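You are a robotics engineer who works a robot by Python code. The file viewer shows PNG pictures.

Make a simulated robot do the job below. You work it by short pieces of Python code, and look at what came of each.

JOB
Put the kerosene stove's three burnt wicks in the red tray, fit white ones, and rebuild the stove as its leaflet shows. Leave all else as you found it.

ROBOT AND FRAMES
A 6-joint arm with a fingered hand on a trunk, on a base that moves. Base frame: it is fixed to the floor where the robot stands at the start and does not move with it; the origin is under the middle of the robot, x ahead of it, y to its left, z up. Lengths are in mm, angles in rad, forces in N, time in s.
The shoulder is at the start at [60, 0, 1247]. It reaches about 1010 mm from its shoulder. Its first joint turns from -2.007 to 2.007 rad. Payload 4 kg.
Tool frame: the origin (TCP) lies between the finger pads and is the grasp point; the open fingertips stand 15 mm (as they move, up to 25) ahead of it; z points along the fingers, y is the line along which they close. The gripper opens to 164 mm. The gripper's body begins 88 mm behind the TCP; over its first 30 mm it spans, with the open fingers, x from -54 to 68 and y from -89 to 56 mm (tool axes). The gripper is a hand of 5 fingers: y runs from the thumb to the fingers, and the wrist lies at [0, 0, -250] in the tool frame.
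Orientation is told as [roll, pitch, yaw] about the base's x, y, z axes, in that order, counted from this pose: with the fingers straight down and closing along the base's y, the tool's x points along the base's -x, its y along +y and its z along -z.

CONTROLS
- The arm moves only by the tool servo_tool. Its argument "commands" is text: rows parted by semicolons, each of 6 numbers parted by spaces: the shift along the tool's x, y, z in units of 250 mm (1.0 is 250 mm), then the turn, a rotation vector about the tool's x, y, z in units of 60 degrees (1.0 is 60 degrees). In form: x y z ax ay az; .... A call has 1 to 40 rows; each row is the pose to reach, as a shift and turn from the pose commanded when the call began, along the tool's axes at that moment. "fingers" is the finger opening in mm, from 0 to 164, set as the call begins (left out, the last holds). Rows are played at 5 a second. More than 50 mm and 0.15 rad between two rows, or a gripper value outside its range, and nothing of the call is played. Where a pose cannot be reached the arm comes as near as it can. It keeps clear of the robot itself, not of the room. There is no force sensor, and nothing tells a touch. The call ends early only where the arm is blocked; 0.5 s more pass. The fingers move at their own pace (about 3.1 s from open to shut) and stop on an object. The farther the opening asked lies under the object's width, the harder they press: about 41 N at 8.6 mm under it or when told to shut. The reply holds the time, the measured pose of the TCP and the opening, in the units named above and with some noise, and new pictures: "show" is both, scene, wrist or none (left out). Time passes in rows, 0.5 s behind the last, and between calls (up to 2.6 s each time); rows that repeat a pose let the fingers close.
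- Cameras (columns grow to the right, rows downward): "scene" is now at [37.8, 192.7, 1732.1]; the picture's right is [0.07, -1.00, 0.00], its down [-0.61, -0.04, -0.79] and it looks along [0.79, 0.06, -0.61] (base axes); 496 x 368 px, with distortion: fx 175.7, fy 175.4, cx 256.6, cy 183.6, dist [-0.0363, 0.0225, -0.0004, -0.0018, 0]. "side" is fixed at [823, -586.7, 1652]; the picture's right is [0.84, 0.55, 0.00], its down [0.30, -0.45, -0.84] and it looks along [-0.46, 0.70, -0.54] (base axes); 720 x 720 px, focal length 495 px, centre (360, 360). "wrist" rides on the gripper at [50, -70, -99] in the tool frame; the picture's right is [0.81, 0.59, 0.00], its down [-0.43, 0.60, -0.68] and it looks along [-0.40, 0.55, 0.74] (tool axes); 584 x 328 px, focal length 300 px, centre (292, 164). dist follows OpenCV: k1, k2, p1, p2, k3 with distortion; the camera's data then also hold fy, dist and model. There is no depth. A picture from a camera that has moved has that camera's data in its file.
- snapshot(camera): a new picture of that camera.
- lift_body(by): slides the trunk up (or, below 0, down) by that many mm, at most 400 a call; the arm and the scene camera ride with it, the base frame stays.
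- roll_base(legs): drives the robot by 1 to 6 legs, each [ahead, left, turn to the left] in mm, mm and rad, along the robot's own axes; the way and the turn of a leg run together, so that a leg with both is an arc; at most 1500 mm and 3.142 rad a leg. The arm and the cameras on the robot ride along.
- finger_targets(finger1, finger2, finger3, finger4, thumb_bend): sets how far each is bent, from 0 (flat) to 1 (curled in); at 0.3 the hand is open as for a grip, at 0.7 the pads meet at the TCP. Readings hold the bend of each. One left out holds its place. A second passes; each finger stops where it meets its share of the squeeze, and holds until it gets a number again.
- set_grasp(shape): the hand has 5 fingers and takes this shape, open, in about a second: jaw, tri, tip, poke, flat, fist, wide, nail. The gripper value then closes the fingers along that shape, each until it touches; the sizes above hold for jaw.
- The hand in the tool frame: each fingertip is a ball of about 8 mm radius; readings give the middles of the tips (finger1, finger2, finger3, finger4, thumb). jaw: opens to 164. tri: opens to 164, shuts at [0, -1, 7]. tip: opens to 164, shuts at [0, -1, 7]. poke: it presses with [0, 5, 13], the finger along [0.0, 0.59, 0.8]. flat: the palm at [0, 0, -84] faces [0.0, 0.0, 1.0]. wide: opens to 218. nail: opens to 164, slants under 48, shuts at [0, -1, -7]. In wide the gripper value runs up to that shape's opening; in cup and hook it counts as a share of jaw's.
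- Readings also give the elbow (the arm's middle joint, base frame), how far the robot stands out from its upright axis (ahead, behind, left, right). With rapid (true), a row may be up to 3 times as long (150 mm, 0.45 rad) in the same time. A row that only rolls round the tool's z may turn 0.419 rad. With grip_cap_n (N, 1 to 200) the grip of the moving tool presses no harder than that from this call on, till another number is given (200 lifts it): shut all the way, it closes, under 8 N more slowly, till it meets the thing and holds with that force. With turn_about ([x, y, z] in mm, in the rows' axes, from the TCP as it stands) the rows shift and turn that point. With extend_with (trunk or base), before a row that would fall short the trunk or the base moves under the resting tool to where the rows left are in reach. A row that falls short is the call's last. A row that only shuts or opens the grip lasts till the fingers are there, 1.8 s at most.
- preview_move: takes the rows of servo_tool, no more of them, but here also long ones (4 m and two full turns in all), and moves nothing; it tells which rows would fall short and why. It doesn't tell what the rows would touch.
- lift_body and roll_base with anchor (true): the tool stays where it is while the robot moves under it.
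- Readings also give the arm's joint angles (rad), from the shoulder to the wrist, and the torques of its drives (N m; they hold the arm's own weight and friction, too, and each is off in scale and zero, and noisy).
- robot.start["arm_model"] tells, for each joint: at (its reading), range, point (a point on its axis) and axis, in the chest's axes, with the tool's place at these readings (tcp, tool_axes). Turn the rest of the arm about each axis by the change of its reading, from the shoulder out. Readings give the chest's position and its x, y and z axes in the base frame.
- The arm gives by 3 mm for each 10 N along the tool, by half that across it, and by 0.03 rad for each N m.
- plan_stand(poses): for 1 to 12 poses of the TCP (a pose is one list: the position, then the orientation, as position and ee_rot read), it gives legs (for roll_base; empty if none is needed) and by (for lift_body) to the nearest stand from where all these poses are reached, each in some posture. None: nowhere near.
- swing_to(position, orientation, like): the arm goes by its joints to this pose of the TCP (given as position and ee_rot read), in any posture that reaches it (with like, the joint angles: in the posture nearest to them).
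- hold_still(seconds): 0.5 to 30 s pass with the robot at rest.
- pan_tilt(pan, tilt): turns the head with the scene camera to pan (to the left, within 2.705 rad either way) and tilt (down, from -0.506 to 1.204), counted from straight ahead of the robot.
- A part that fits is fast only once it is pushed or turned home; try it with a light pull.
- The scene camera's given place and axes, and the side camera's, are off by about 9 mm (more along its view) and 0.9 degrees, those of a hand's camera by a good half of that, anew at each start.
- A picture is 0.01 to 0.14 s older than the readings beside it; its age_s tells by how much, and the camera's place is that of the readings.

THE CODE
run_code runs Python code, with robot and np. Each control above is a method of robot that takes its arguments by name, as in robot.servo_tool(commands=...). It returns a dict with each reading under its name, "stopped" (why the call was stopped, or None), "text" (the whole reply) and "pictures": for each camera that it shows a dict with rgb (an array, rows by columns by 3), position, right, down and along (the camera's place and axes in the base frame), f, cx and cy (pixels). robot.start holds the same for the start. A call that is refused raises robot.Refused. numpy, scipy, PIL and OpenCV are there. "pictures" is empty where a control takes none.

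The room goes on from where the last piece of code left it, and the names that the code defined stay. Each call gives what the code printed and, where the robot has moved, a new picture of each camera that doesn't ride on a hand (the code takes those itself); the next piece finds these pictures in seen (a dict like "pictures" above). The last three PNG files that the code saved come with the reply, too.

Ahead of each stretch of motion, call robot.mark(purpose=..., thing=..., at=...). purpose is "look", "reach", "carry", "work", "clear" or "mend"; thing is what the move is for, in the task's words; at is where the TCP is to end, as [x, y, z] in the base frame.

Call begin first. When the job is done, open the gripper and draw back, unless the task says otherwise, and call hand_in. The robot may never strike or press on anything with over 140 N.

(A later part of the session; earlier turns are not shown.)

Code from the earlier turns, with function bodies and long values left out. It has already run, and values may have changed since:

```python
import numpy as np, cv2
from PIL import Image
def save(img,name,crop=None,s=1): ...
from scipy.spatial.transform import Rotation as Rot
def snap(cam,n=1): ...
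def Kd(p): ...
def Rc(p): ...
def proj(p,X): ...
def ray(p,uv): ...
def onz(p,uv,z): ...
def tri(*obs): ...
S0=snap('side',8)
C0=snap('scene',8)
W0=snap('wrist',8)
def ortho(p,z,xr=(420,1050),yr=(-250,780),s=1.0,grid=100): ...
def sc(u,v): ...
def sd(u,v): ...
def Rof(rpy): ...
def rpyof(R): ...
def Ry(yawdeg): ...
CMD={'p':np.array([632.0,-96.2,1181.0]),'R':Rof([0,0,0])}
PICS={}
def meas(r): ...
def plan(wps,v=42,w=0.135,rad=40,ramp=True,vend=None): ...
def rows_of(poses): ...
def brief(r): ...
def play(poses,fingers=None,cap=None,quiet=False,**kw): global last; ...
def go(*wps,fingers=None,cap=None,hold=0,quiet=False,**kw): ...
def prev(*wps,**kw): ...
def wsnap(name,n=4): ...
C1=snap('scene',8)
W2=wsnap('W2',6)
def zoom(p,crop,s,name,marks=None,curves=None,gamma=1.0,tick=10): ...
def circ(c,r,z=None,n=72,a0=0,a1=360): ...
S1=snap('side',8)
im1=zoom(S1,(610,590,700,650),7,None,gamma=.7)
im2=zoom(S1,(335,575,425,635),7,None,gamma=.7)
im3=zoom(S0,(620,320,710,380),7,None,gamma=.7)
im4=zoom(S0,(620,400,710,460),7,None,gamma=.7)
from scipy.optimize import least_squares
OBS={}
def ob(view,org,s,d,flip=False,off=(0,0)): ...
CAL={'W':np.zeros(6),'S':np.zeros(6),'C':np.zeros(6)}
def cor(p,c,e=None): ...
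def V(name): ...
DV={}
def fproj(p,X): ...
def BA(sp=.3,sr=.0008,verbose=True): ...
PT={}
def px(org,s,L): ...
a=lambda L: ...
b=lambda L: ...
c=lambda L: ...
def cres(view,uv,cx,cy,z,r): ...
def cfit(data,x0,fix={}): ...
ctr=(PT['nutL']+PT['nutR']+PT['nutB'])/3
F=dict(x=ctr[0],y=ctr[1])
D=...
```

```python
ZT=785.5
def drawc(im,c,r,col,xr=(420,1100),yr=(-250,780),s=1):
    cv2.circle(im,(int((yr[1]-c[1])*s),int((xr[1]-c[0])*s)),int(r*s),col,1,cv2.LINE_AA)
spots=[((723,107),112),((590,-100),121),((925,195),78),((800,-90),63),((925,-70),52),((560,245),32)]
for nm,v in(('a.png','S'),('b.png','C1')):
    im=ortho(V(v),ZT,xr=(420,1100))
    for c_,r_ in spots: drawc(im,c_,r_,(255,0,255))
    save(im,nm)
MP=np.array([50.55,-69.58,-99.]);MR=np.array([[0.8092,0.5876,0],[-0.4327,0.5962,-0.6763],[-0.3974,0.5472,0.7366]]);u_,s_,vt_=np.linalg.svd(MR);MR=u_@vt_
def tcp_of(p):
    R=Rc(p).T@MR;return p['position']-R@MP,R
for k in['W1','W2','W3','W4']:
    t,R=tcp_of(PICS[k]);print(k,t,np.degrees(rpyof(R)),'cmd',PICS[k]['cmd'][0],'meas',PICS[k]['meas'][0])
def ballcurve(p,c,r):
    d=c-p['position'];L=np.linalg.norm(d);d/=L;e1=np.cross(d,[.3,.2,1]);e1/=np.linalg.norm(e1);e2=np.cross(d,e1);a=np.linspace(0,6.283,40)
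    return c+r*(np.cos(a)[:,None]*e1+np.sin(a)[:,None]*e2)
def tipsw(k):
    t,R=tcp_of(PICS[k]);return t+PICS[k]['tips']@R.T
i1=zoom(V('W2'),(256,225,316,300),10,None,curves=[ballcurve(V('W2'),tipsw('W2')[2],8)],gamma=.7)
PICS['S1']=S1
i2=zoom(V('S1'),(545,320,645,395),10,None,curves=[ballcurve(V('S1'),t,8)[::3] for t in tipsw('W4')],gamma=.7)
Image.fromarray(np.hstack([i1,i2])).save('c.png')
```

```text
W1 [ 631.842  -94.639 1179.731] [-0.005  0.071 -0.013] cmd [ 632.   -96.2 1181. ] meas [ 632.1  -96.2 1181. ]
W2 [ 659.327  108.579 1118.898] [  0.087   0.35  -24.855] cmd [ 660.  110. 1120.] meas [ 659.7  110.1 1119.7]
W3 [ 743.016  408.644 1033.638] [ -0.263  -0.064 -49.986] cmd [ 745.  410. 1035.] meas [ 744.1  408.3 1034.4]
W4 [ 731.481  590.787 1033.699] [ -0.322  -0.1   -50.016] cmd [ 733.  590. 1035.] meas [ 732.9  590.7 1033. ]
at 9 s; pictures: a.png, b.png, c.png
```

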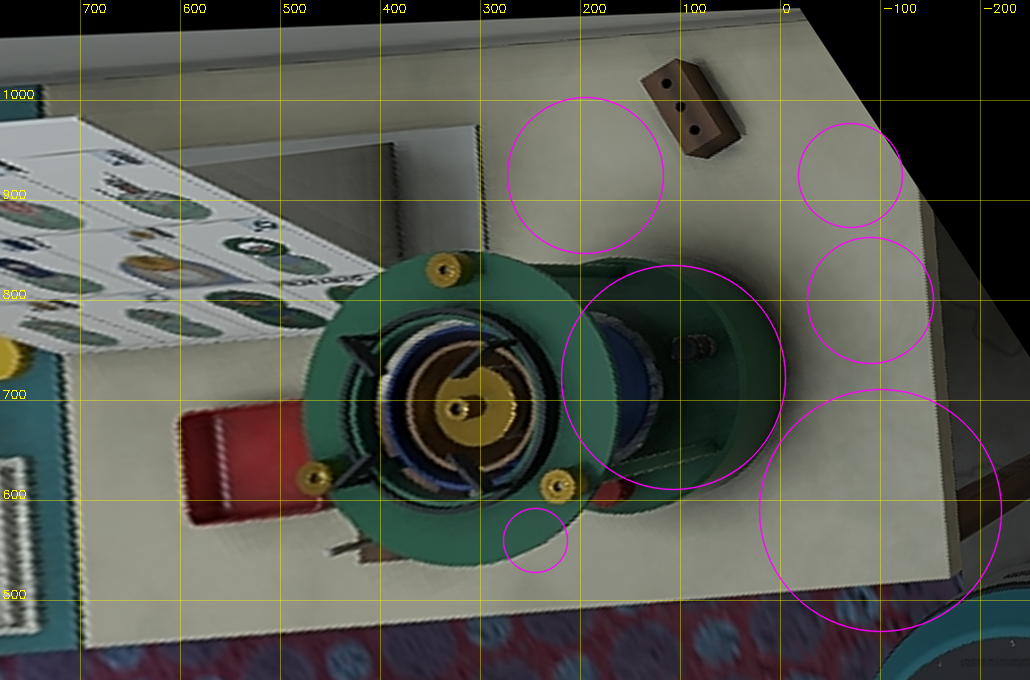

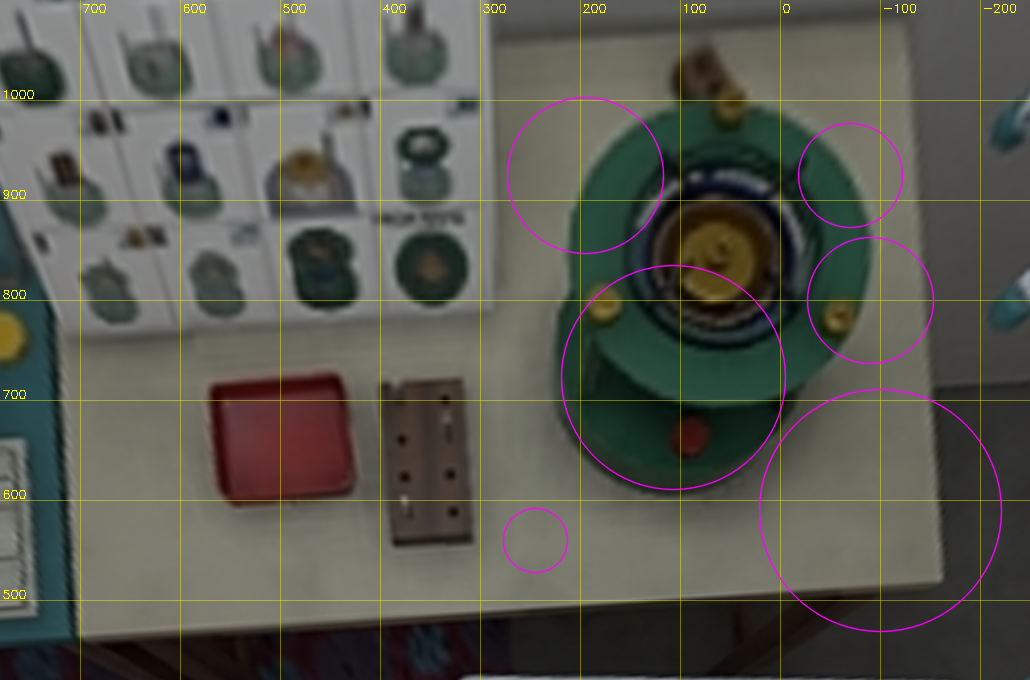

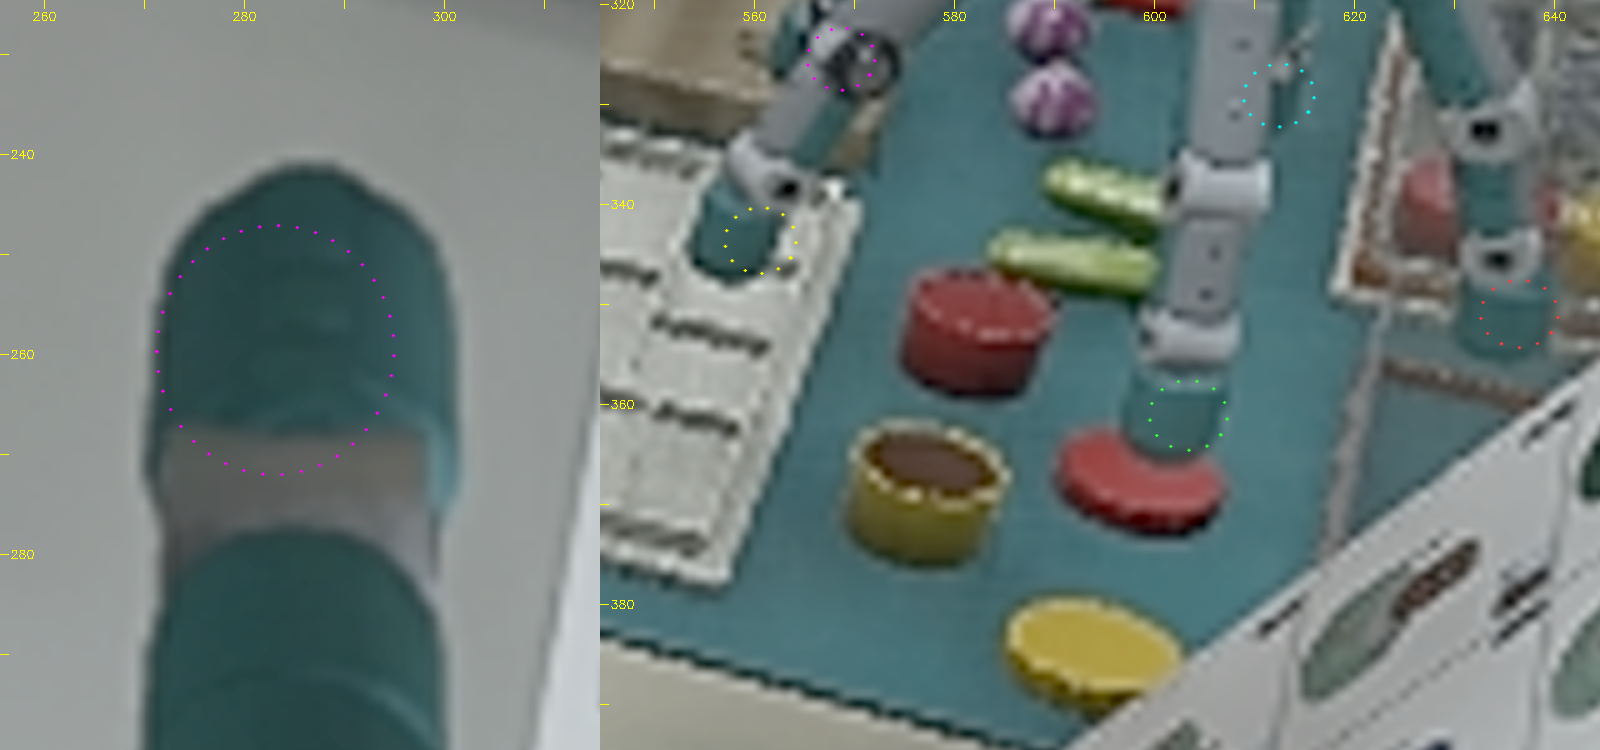

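```python
robot.mark(purpose='reach',thing='pan support',at=[723,107,1003])
r=robot.set_grasp(shape='tri');print(r['text']);last=r
r=go(([715,400,1100],-25),([723,107,1085],24.7),rad=120)
print(r['fingertips'],r['bend'])
W5=wsnap('W5',6);PICS['S5']=snap('side',6)
zoom(W5,(100,0,460,328),3.5,'a.png',gamma=.8)
zoom(V('S5'),(440,340,640,520),6,'b.png',curves=[ballcurve(V('S5'),t,10)[::3] for t in tipsw('W5')],gamma=.7)
```

```text
time: 9.5
position: [732.9, 590.4, 1033.1]
ee_rot: [-0.007, 0.0, -0.871]
opening: 164.0
shape: tri
bend: [0.11, 0.3, 0.3, 0.11, 0.22]
fingertips: [[107.1, -34.7, -7.1], [53.6, 73.2, 6.8], [-52.4, 73.0, 6.9], [-108.5, -35.3, -7.5], [0.5, -90.2, 7.2]]
joint angles: [-0.81, 0.915, 0.0, 1.119, 0.002, 1.11, 0.11]
joint torques: [0.16, -37.48, -0.61, -12.58, 0.14, -0.08, 0.05]
elbow: [468.0, 312.3, 1432.0]
trunk travel left (down, up): [-775.0, 215.0]
robot x, y, heading: [201.0, 95.0, -0.003]
stands out: [631.0, 340.0, 595.0, 308.0]
chest position: [202.6, 96.9, 1247.2]
chest axes: [[1.0, 0.0001, -0.0015], [-0.0001, 1.0, -0.0028], [0.0015, 0.0028, 1.0]]
head pan, tilt: [0.07, 0.654]
t 12.6 pos [ 721.5  106.7 1087. ] err [-1.5 -0.3  2. ] rpy [ 0.1  0.1 25. ] open 163.8 stop None 
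   tq [0.37, -23.11, -0.52, -10.66, 0.07, -0.09, 0.11] q [-0.026, 0.267, 0.0, 2.026, 0.002, 0.848, -1.979] chestz 1246.8
[[112.8, -35.8, -10.9], [53.6, 73.2, 6.8], [-52.4, 73.0, 6.9], [-113.1, -35.8, -11.0], [0.5, -90.2, 7.2]] [0.0, 0.3, 0.3, 0.0, 0.3]
at 13 s; pictures: scene, side, a.png, b.png
```

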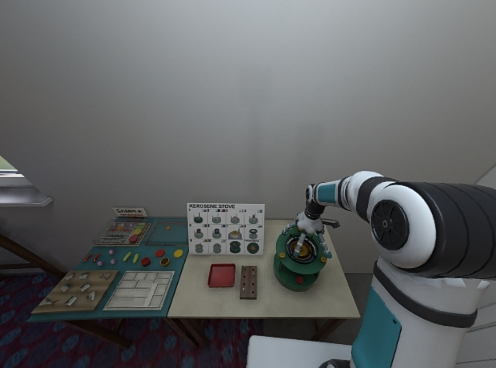

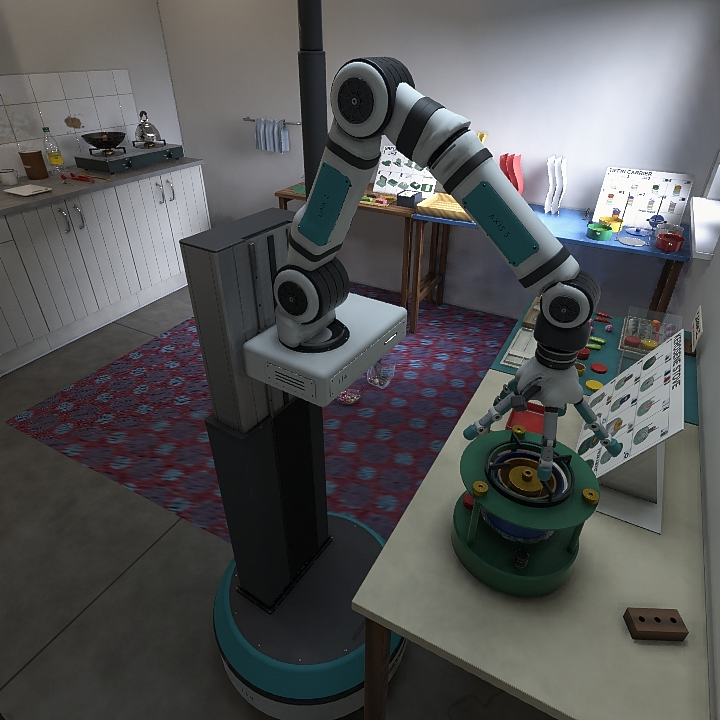

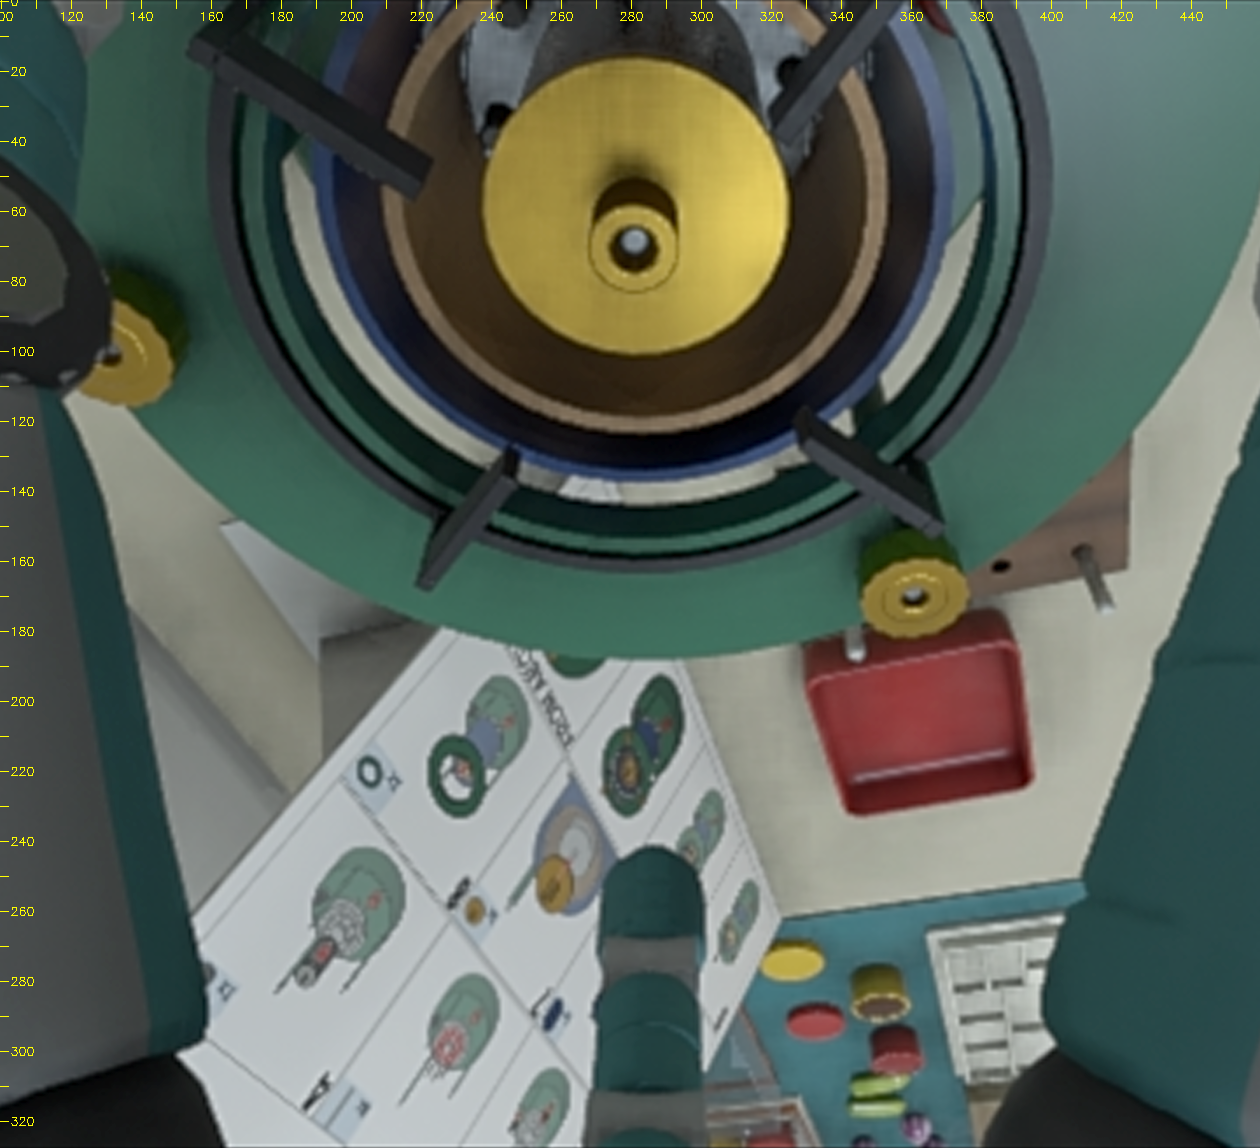

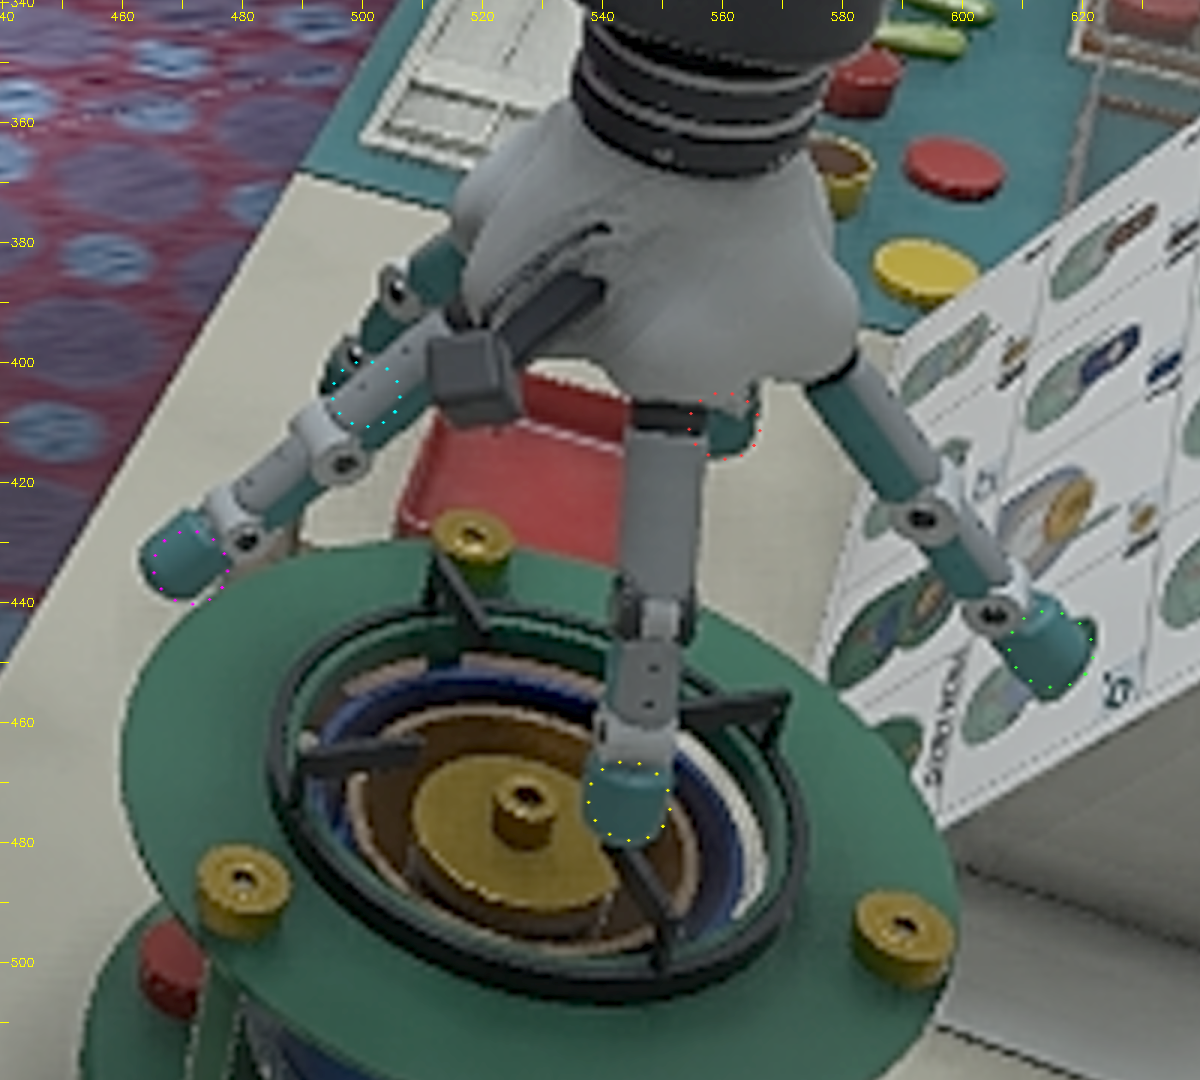

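```python
ob('W5',(100,0),3.5,dict(knob=(634,248),nutL=(914.5,596),wickA=(1105,606),n7=(474,910),n8=(370,772),lfBL=(781,917),g48=(450,922)))
ob('W3',(140,0),3.5,dict(n7=(591,450),n8=(974,454)),flip=True);ob('W4',(140,0),3.5,dict(lfBL=(196,994)),flip=True)
ob('W2',(290,130),6,dict(n7=(596,683),n8=(266,584)))
FIX=[] # view, 3D point, uv, sigma
for i,uv in((0,(182,560)),(4,(627,800)),(3,(1048,652))): FIX.append(('S',tipsw('W5')[i],px((440,340),6,[uv])[0],np.array([.8,.8])))
for i,uv in((4,(133,238)),(3,(575,412)),(2,(903,318))): FIX.append(('S',tipsw('W4')[i],px((545,320),10,[uv])[0],np.array([.8,.8])))
FIX.append(('Wf',tipsw('W2')[2],np.array([285.8,258.]),np.array([.7,2.])));PICS['Wf']=PICS['W2']
def BA(sp=.3,sr=.0008,verbose=True):
    names=[k for k in OBS if len(OBS[k])>1];views=sorted({v for k in names for v in OBS[k]});wv=[v for v in views if v[0]=='W']
    X0=np.array([tri(*[(V(v),uv) for v,uv in OBS[k].items()])[0] for k in names])
    x0=np.r_[CAL['W'],CAL['S'],CAL['C'],np.zeros(6*len(wv)),X0.ravel()]
    idx={v:[i for i,k in enumerate(names) if v in OBS[k]] for v in views}
    uvs={v:np.array([OBS[names[i]][v] for i in idx[v]]) for v in views}
    def f(x,det=False):
        c={'W':x[:6],'S':x[6:12],'C':x[12:18]};e=x[18:18+6*len(wv)].reshape(-1,6);X=x[18+6*len(wv):].reshape(-1,3);res={}
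        for v in views: res[v]=fproj(cor(PICS[v],c[v[0]],e[wv.index(v)] if v in wv else None),X[idx[v]])-uvs[v]
        fx=np.array([(fproj(cor(PICS[v],c[v[0]]),P_)[0]-uv)/s_ for v,P_,uv,s_ in FIX])
        if det: return c,e,X,res,fx
        s=lambda a,b:np.r_[[a]*3,[b]*3]
        return np.r_[np.concatenate([r.ravel() for r in res.values()])/.35,fx.ravel(),c['W']/s(3.5,.006),c['S']/s(7,.012),c['C']/s(7,.012),(e/s(sp,sr)).ravel()]
    o=least_squares(f,x0,loss='soft_l1',f_scale=2,x_scale='jac');c,e,X,res,fx=f(o.x,True)
    CAL.update(c);DV.update(dict(zip(wv,e)));PT.update(dict(zip(names,X)))
    sd_=np.sqrt(np.diag(np.linalg.inv(o.jac.T@o.jac)))
    print('cost %.1f'%o.cost,'W',c['W'][:3],np.degrees(c['W'][3:]),'sd',sd_[:3],np.degrees(sd_[3:6]),'S',c['S'][:3],np.degrees(c['S'][3:]),'\nfix',fx.round(1).tolist())
    for v in views:
        print(v,'rms %.2f'%np.sqrt((res[v]**2).mean()),[(names[i],r.round(1)) for i,r in zip(idx[v],res[v]) if abs(r).max()>.8],DV.get(v,np.zeros(6))[:3].round(2))
    sX=sd_[18+6*len(wv):].reshape(-1,3)
    for k,a,b in zip(names,X,sX):
        if verbose is True or (verbose and k in verbose): print(k,a.round(1),b.round(1))
BA(verbose=['nutL','nutR','nutB','knob','tcR','wickA','h2'])
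ctr=(PT['nutL']+PT['nutR']+PT['nutB'])/3;print(ctr,tcp_of(W5)[0],np.degrees(rpyof(tcp_of(W5)[1])))
d=lambda L:('W5',px((100,0),3.5,L))
D['plate'][0].append(d([(1190,350),(640,659),(260,540),(80,250)]));D['ringtop_out'][0].append(d([(207,150),(640,572),(1051,170)]));D['ringtop_in'][0].append(d([(232,150),(640,559),(1029,170)]))
D['collar_in'][0].append(d([(266,160),(640,538),(1001,170)]));D['shell_out'][0].append(d([(312,160),(640,481),(956,170)]));D['brown_out'][0].append(d([(383,180),(640,434),(889,180)]));D['spreader'][0].append(d([(483,200),(640,57),(640,354),(791,210)]))
D['collar_out']=([d([(240,150),(640,552),(1021,170)]),a([(203,490),(620,180),(660,898)])],998,73)
F=dict(x=ctr[0],y=ctr[1])
for k,(d_,z,r_) in D.items(): print(k,cfit(d_,[ctr[0],ctr[1],z,r_]) if k!='ringbot' else '',cfit(d_,[0,0,z,r_],F))
```

```text
cost 37.1 W [ 4.034 -4.257 -4.437] [-0.243 -0.04   0.352] sd [0.506 0.734 1.083] [0.094 0.083 0.098] S [-4.986  4.716 -1.613] [0.236 0.057 0.024] 
fix [[0.7, 1.2], [-0.4, -0.1], [-0.5, -0.9], [1.4, -0.1], [-0.5, 0.1], [-0.3, -0.8], [-0.6, -0.2]]
S rms 0.24 [] [0. 0. 0.]
W0 rms 0.22 [] [-0.08  0.2   0.1 ]
W1 rms 0.36 [('bk2', array([0.1, 1.1]))] [-0.12 -0.25 -0.12]
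W2 rms 0.18 [] [ 0.2  -0.01 -0.06]
W3 rms 0.08 [] [ 0.05  0.2  -0.11]
W4 rms 0.10 [] [-0.01  0.03  0.02]
W5 rms 0.31 [('g48', array([ 0.3, -0.9]))] [ 0.09 -0.18  0.14]
nutL [ 675.9  199.5 1003.4] [0.5 0.7 1. ]
nutB [ 830.4  102.4 1003.3] [0.7 0.7 1. ]
knob [724.9 106.  991.4] [0.5 0.6 1. ]
nutR [ 668.8   17.5 1003.9] [0.7 0.9 1.2]
h2 [989.   72.2 821.4] [1.2 1.2 1.8]
wickA [576.2 361.6 861.9] [0.9 1.7 1.7]
tcR [ 524.3 -169.2  787.1] [1.1 1.1 2.1]
[ 725.017  106.473 1003.531] [ 721.91   107.113 1087.662] [ 0.153  0.028 24.893]
plate (array([725. , 106.7, 988.4, 120.5]), np.float64(2.88)) (array([725. , 106.5, 988.6, 120.5]), np.float64(2.91))
ringtop_out (array([ 725.1,  106.6, 1000.1,   77.6]), np.float64(0.37)) (array([ 725. ,  106.5, 1000.3,   77.5]), np.float64(0.37))
ringtop_in (array([ 724.9,  106.4, 1000.6,   73.4]), np.float64(0.26)) (array([ 725. ,  106.5, 1000.5,   73.4]), np.float64(0.26))
ringbot  (array([725. , 106.5, 991.7,  77.9]), np.float64(0.42))
collar_in (array([724.6, 106.3, 998.7,  68.4]), np.float64(0.58)) (array([725. , 106.5, 998.1,  68.6]), np.float64(0.64))
shell_out (array([724.8, 106.3, 984.1,  63.1]), np.float64(0.5)) (array([725. , 106.5, 983.8,  63.1]), np.float64(0.5))
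brown_out (array([724.7, 106.4, 980.7,  51.1]), np.float64(0.29)) (array([725. , 106.5, 980.4,  51.2]), np.float64(0.34))
spreader (array([724.8, 106.5, 977.6,  31.7]), np.float64(0.33)) (array([725. , 106.5, 977.4,  31.7]), np.float64(0.36))
collar_out (array([725. , 106. , 999.5,  72.2]), np.float64(0.1)) (array([725. , 106.5, 999.2,  72.4]), np.float64(0.26))
at 13 s; pictures: none, as the robot has not moved
```

```python
for i in range(3):
    r=robot.hold_still(seconds=0.5);p=snap('wrist');t,R=tcp_of(p);print(r['time'],r['position'],np.degrees(r['ee_rot']).round(2),t,np.degrees(rpyof(R)),r['joint torques'],r['fingertips'][4],r['chest position'])
import copy
_c,_d,_p=copy.deepcopy(CAL),copy.deepcopy(DV),copy.deepcopy(PT)
BA(sp=1.5,sr=.002,verbose=False)
for k in['W1','W2','W3','W4','W5']: print(k,'BA shift',Rc(PICS[k]).T@DV[k][:3],'meas-cam',PICS[k]['meas'][0]-tcp_of(PICS[k])[0])
CAL.update(_c);DV.update(_d);PT.update(_p)
```

```text
13.1 [721.2, 106.8, 1087.3] [-0.06  0.11 24.98] [ 721.661  107.149 1088.015] [ 0.107  0.017 24.894] [-0.23, -21.88, -0.39, -11.26, -0.02, -0.1, 0.09] [0.5, -90.2, 7.2] [202.7, 95.2, 1246.8]
13.6 [721.2, 106.9, 1087.3] [-0.06  0.11 24.98] [ 721.675  107.245 1088.015] [ 0.107  0.018 24.882] [0.06, -21.79, -0.31, -11.11, 0.07, -0.13, 0.05] [0.5, -90.2, 7.2] [202.7, 95.2, 1246.8]
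14.1 [721.2, 106.9, 1087.3] [-0.06  0.11 24.98] [ 721.679  107.245 1087.915] [ 0.107  0.018 24.879] [0.28, -22.11, -0.33, -10.97, 0.05, -0.13, 0.07] [0.5, -90.2, 7.2] [202.7, 95.2, 1246.8]
cost 29.1 W [ 3.715 -4.496 -3.675] [-0.138 -0.039  0.387] sd [0.682 1.037 1.516] [0.153 0.138 0.17 ] S [-6.031  5.598  0.744] [ 0.234 -0.048  0.119] 
fix [[0.6, 1.0], [-0.4, -0.0], [-0.3, -0.8], [1.1, -0.1], [-0.7, 0.1], [-0.6, -0.6], [0.0, -0.2]]
S rms 0.22 [] [0. 0. 0.]
W0 rms 0.14 [] [-0.64  0.79  1.76]
W1 rms 0.35 [('bk2', array([0.1, 1.2]))] [-0.06 -0.9  -1.03]
W2 rms 0.16 [] [ 0.55 -0.11 -0.54]
W3 rms 0.06 [] [ 0.6   0.33 -0.96]
W4 rms 0.08 [] [-0.19 -0.04 -0.32]
W5 rms 0.25 [] [ 0.28 -0.45  0.52]
W1 BA shift [-0.743 -1.134  0.151] meas-cam [ 0.258 -1.561  1.269]
W2 BA shift [-0.659  0.263  0.332] meas-cam [0.373 1.521 0.802]
W3 BA shift [-0.445  0.576  0.928] meas-cam [ 1.084 -0.344  0.762]
W4 BA shift [-0.23  -0.207  0.212] meas-cam [ 1.419 -0.087 -0.699]
W5 BA shift [-0.274  0.077 -0.691] meas-cam [-0.41  -0.413 -0.662]
at 14 s; pictures: scene, side
```

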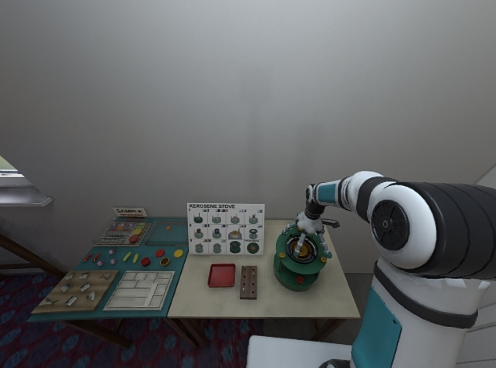

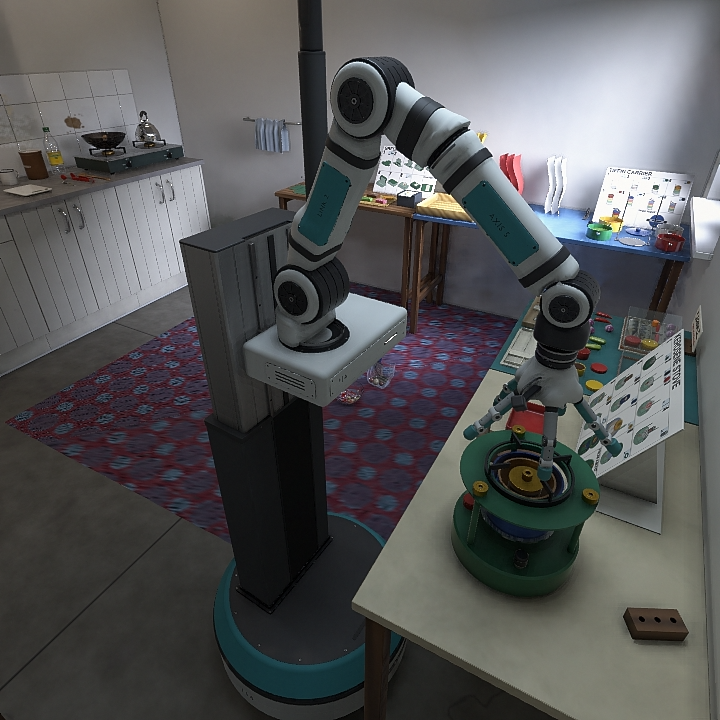

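```python
ctr=np.array([725.0,106.5,991.5])
def now(name=None,n=4):
    p=wsnap(name or 'Wtmp',n if name else 1);t,R=tcp_of(p);t2,R2=p['meas']
    T=(t+t2)/2;Rm=Rot.from_matrix([R,R2]).mean().as_matrix();p['T']=T;p['Rm']=Rm
    return T,Rm
def circ3(P3):
    A=2*(P3[1:,:2]-P3[0,:2]);b=(P3[1:,:2]**2).sum(1)-(P3[0,:2]**2).sum();c_=np.linalg.lstsq(A,b,rcond=None)[0];return c_,np.linalg.norm(P3[0,:2]-c_)
def st(name=None):
    T,R=now(name);tp=np.array(last['fingertips']);c_,r_=circ3(tp[[1,2,4]])
    print('  TCP',T.round(1),'off',(T-CMD['p']).round(1),'rpy',np.degrees(rpyof(R)).round(2),'tips',tp[[1,2,4]].tolist(),'circle(tool)',c_.round(2),'r',round(r_-8,2),'tipz',(T+tp@R.T)[[1,2,4],2].round(1))
    return T,R
r=go([726,106.5,1012],v=30);st('W6')
PICS['S6']=snap('side',4)
zoom(V('S6'),(440,380,640,540),6,'b.png',gamma=.7)
zoom(V('W6'),(100,0,480,328),3,'a.png',gamma=.8,curves=[circ(ctr,77.6,1000.3),circ(ctr,72.4,999.2)])
```

```text
t 15.4 pos [ 724.6  106.8 1012.7] err [-1.4  0.3  0.7] rpy [-0.1  0.1 25. ] open 163.8 stop None 
   tq [-0.12, -24.83, -0.51, -8.91, -0.02, -0.22, 0.06] q [-0.024, 0.417, 0.0, 2.046, 0.002, 0.679, -1.981] chestz 1246.8
  TCP [ 724.7  105.6 1012.6] off [-1.3 -0.9  0.6] rpy [ 0.03  0.08 24.95] tips [[53.6, 73.2, 6.8], [-52.4, 73.0, 6.9], [0.5, -90.2, 7.2]] circle(tool) [0.74 0.05] r 82.25 tipz [1005.9 1005.6 1005.3]
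at 15 s; pictures: scene, side, b.png, a.png
```

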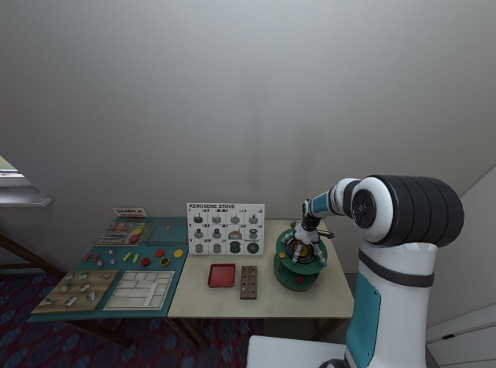

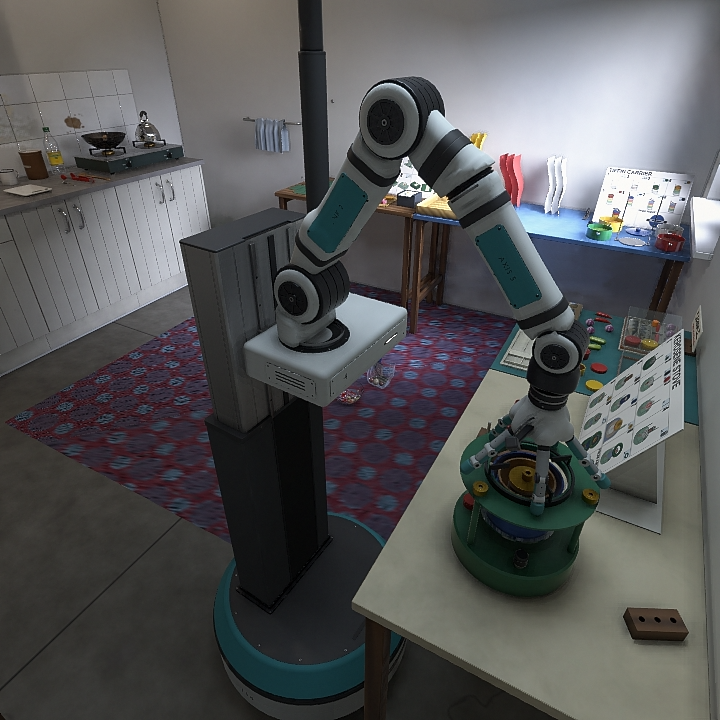

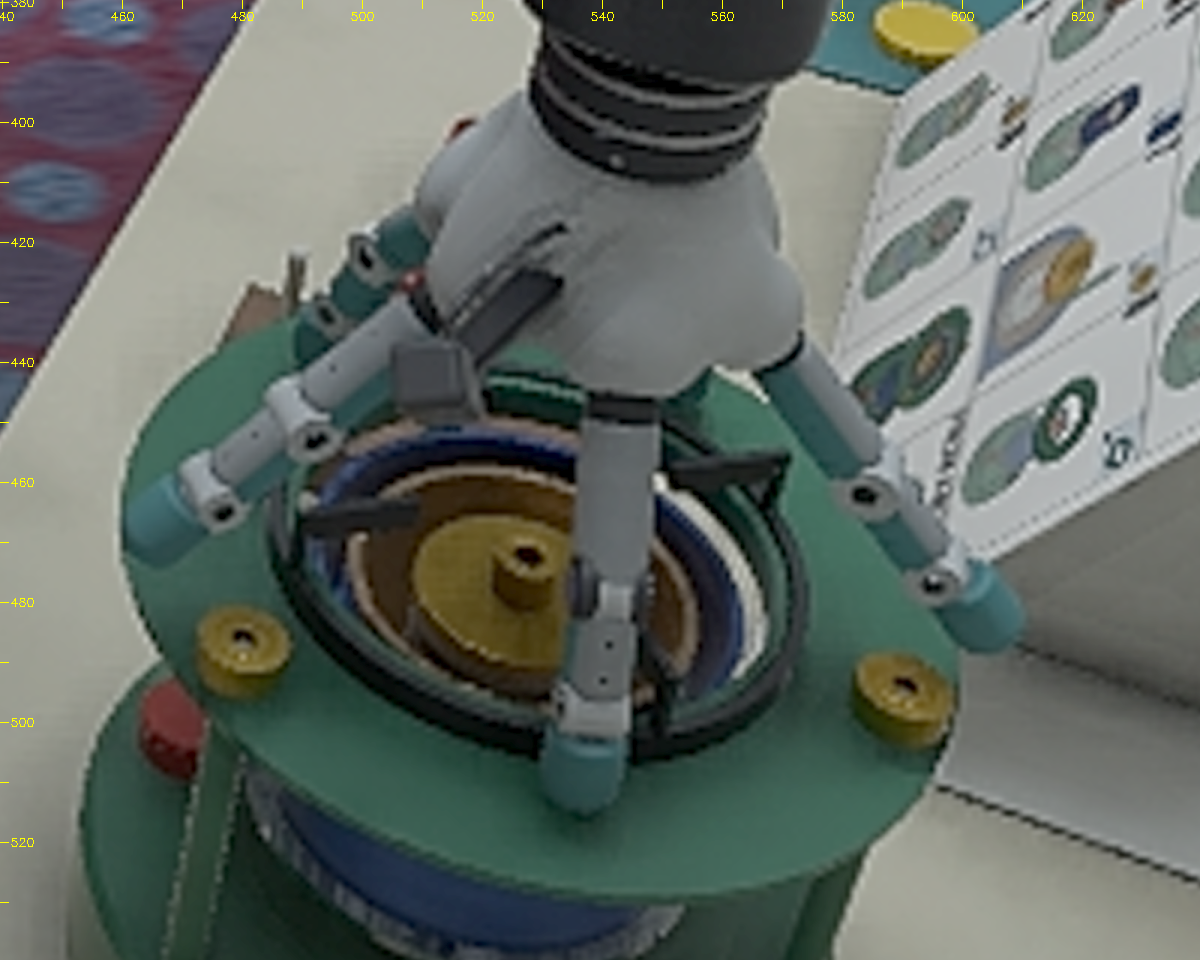

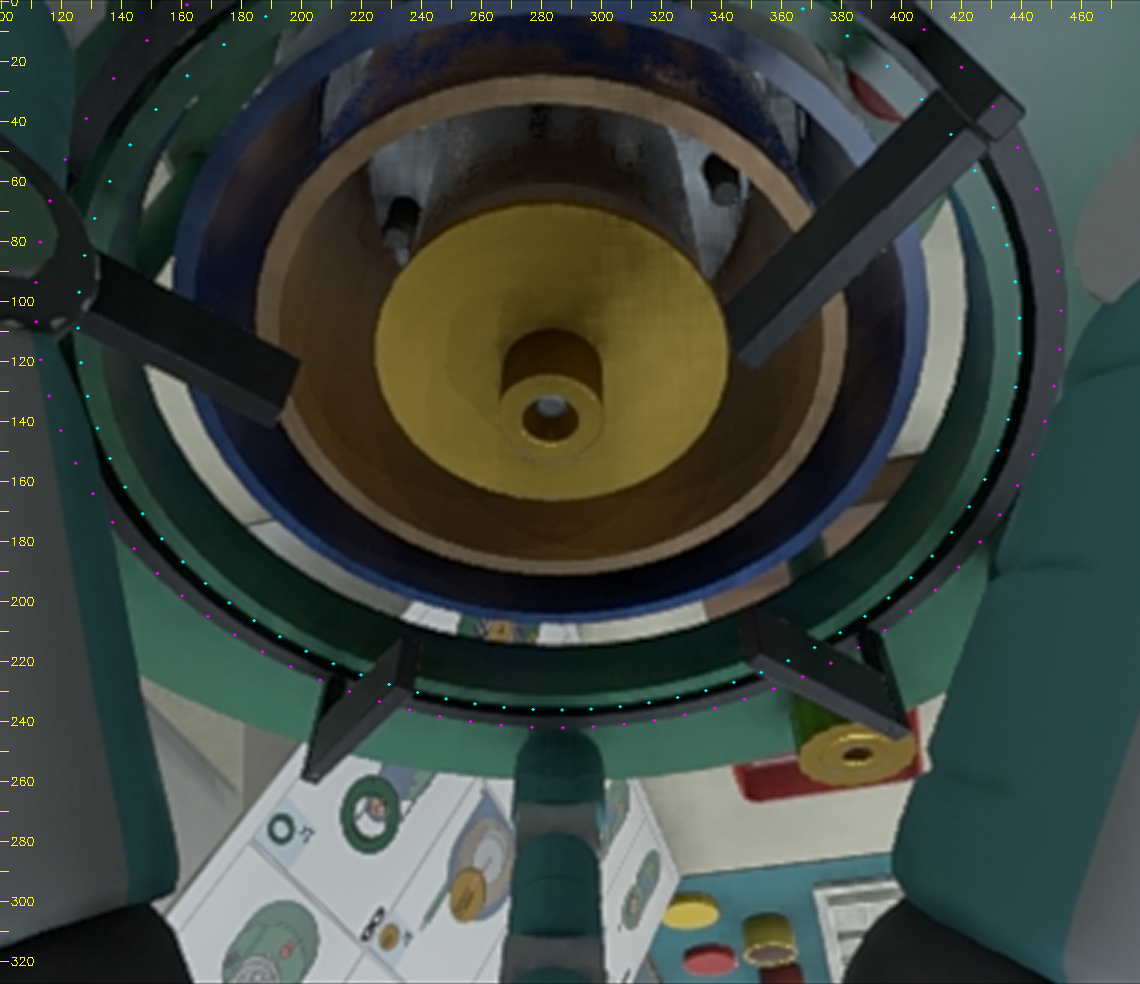

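```python
r=go([726,107,1009],fingers=138,cap=15,hold=4);st('W7');print(r['bend'])
zoom(V('W7'),(100,0,480,328),3,'a.png',gamma=.8,curves=[circ(ctr,77.6,1000.3),circ(ctr,72.4,999.2)])
```

```text
t 16.8 pos [ 723.9  105.6 1009.5] err [-2.1 -1.4  0.5] rpy [-0.1 -0.1 25. ] open 145.9 stop None 
   tq [0.27, -23.5, -0.63, -7.96, -0.1, -0.19, 0.07] q [-0.026, 0.421, 0.0, 2.049, 0.0, 0.67, -1.979] chestz 1246.8
  TCP [ 723.9  106.1 1010.2] off [-2.1 -0.9  1.2] rpy [-0.01 -0.03 24.99] tips [[45.9, 63.4, 7.4], [-46.2, 62.5, 7.7], [-0.2, -77.1, 7.9]] circle(tool) [0.46 0.5 ] r 69.6 tipz [1002.7 1002.5 1002.3]
[0.16, 0.35, 0.35, 0.14, 0.35]
at 17 s; pictures: scene, side, a.png
```

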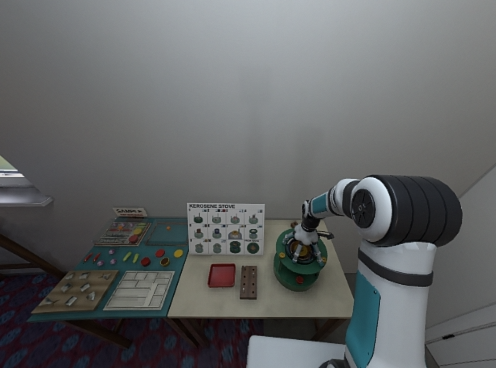

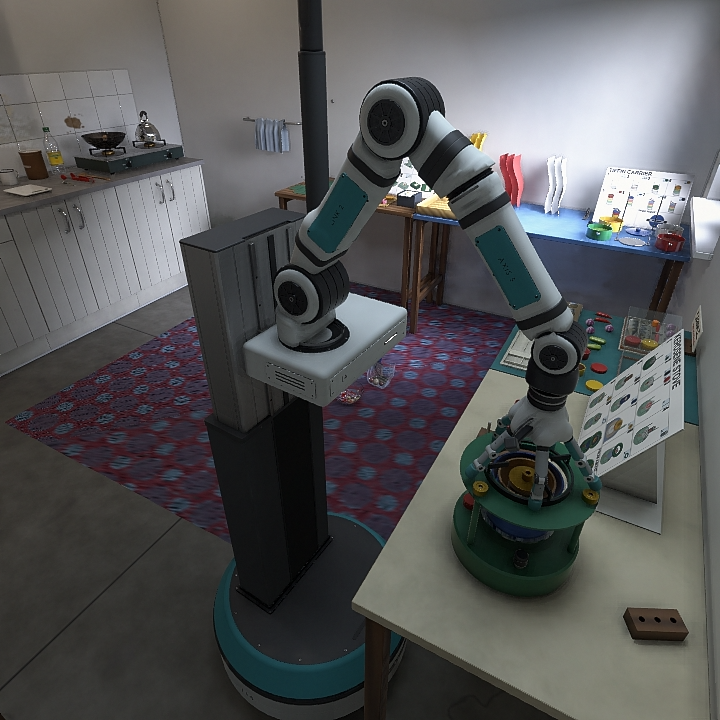

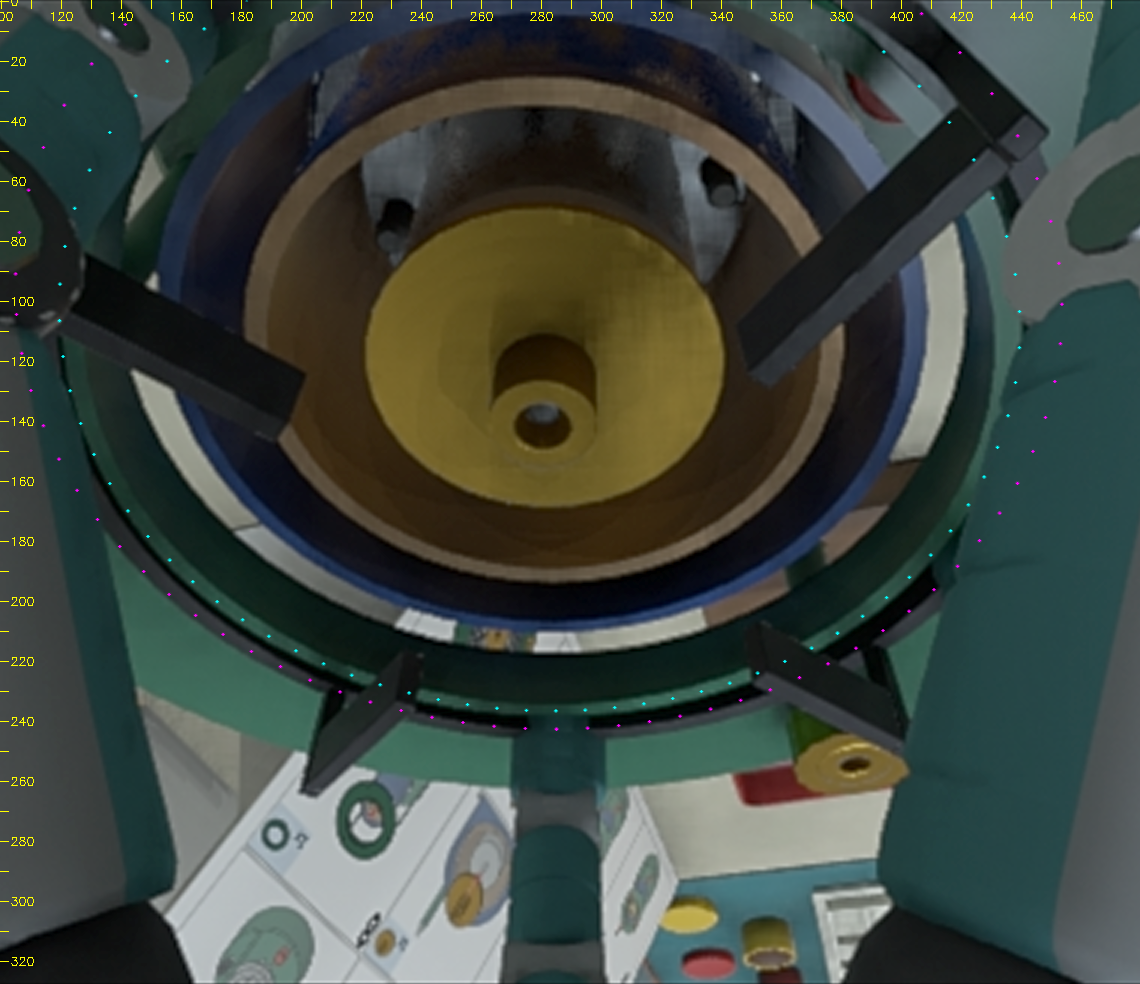

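```python
PICS['S7']=snap('side',6)
i1=zoom(V('W6'),(250,205,320,300),9,None,gamma=.55,curves=[ballcurve(V('W6'),tipsw('W6')[2],8)]);i2=zoom(V('W7'),(250,205,320,300),9,None,gamma=.55,curves=[ballcurve(V('W7'),tipsw('W7')[2],8)])
Image.fromarray(np.hstack([i1,i2])).save('a.png')
i1=zoom(V('S6'),(505,470,575,530),9,None,gamma=.55,curves=[ballcurve(V('S6'),tipsw('W6')[4],8)[::2]]);i2=zoom(V('S7'),(505,470,575,530),9,None,gamma=.55,curves=[ballcurve(V('S7'),tipsw('W7')[4],8)[::2]])
Image.fromarray(np.hstack([i1,i2])).save('b.png')
zoom(V('S7'),(440,380,640,540),6,'c.png',gamma=.7)
print(last['text'])
```

```text
time: 16.8
position: [723.9, 105.6, 1009.5]
ee_rot: [-0.001, -0.001, 0.437]
opening: 145.9
shape: tri
bend: [0.16, 0.35, 0.35, 0.14, 0.35]
fingertips: [[100.4, -33.2, -0.9], [45.9, 63.4, 7.4], [-46.2, 62.5, 7.7], [-103.0, -33.6, -2.2], [-0.2, -77.1, 7.9]]
joint angles: [-0.026, 0.421, 0.0, 2.049, 0.0, 0.67, -1.979]
joint torques: [0.27, -23.5, -0.63, -7.96, -0.1, -0.19, 0.07]
elbow: [436.8, 100.1, 1553.3]
joints allow a turn about the tool's z of: [4.887, -1.047]
trunk travel left (down, up): [-775.0, 215.0]
robot x, y, heading: [201.0, 95.0, -0.003]
stands out: [642.0, 340.0, 308.0, 308.0]
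chest position: [202.7, 95.3, 1246.8]
chest axes: [[1.0, 0.0001, -0.0012], [-0.0001, 1.0, -0.001], [0.0012, 0.001, 1.0]]
head pan, tilt: [0.07, 0.654]
at 17 s; pictures: a.png, b.png, c.png
```

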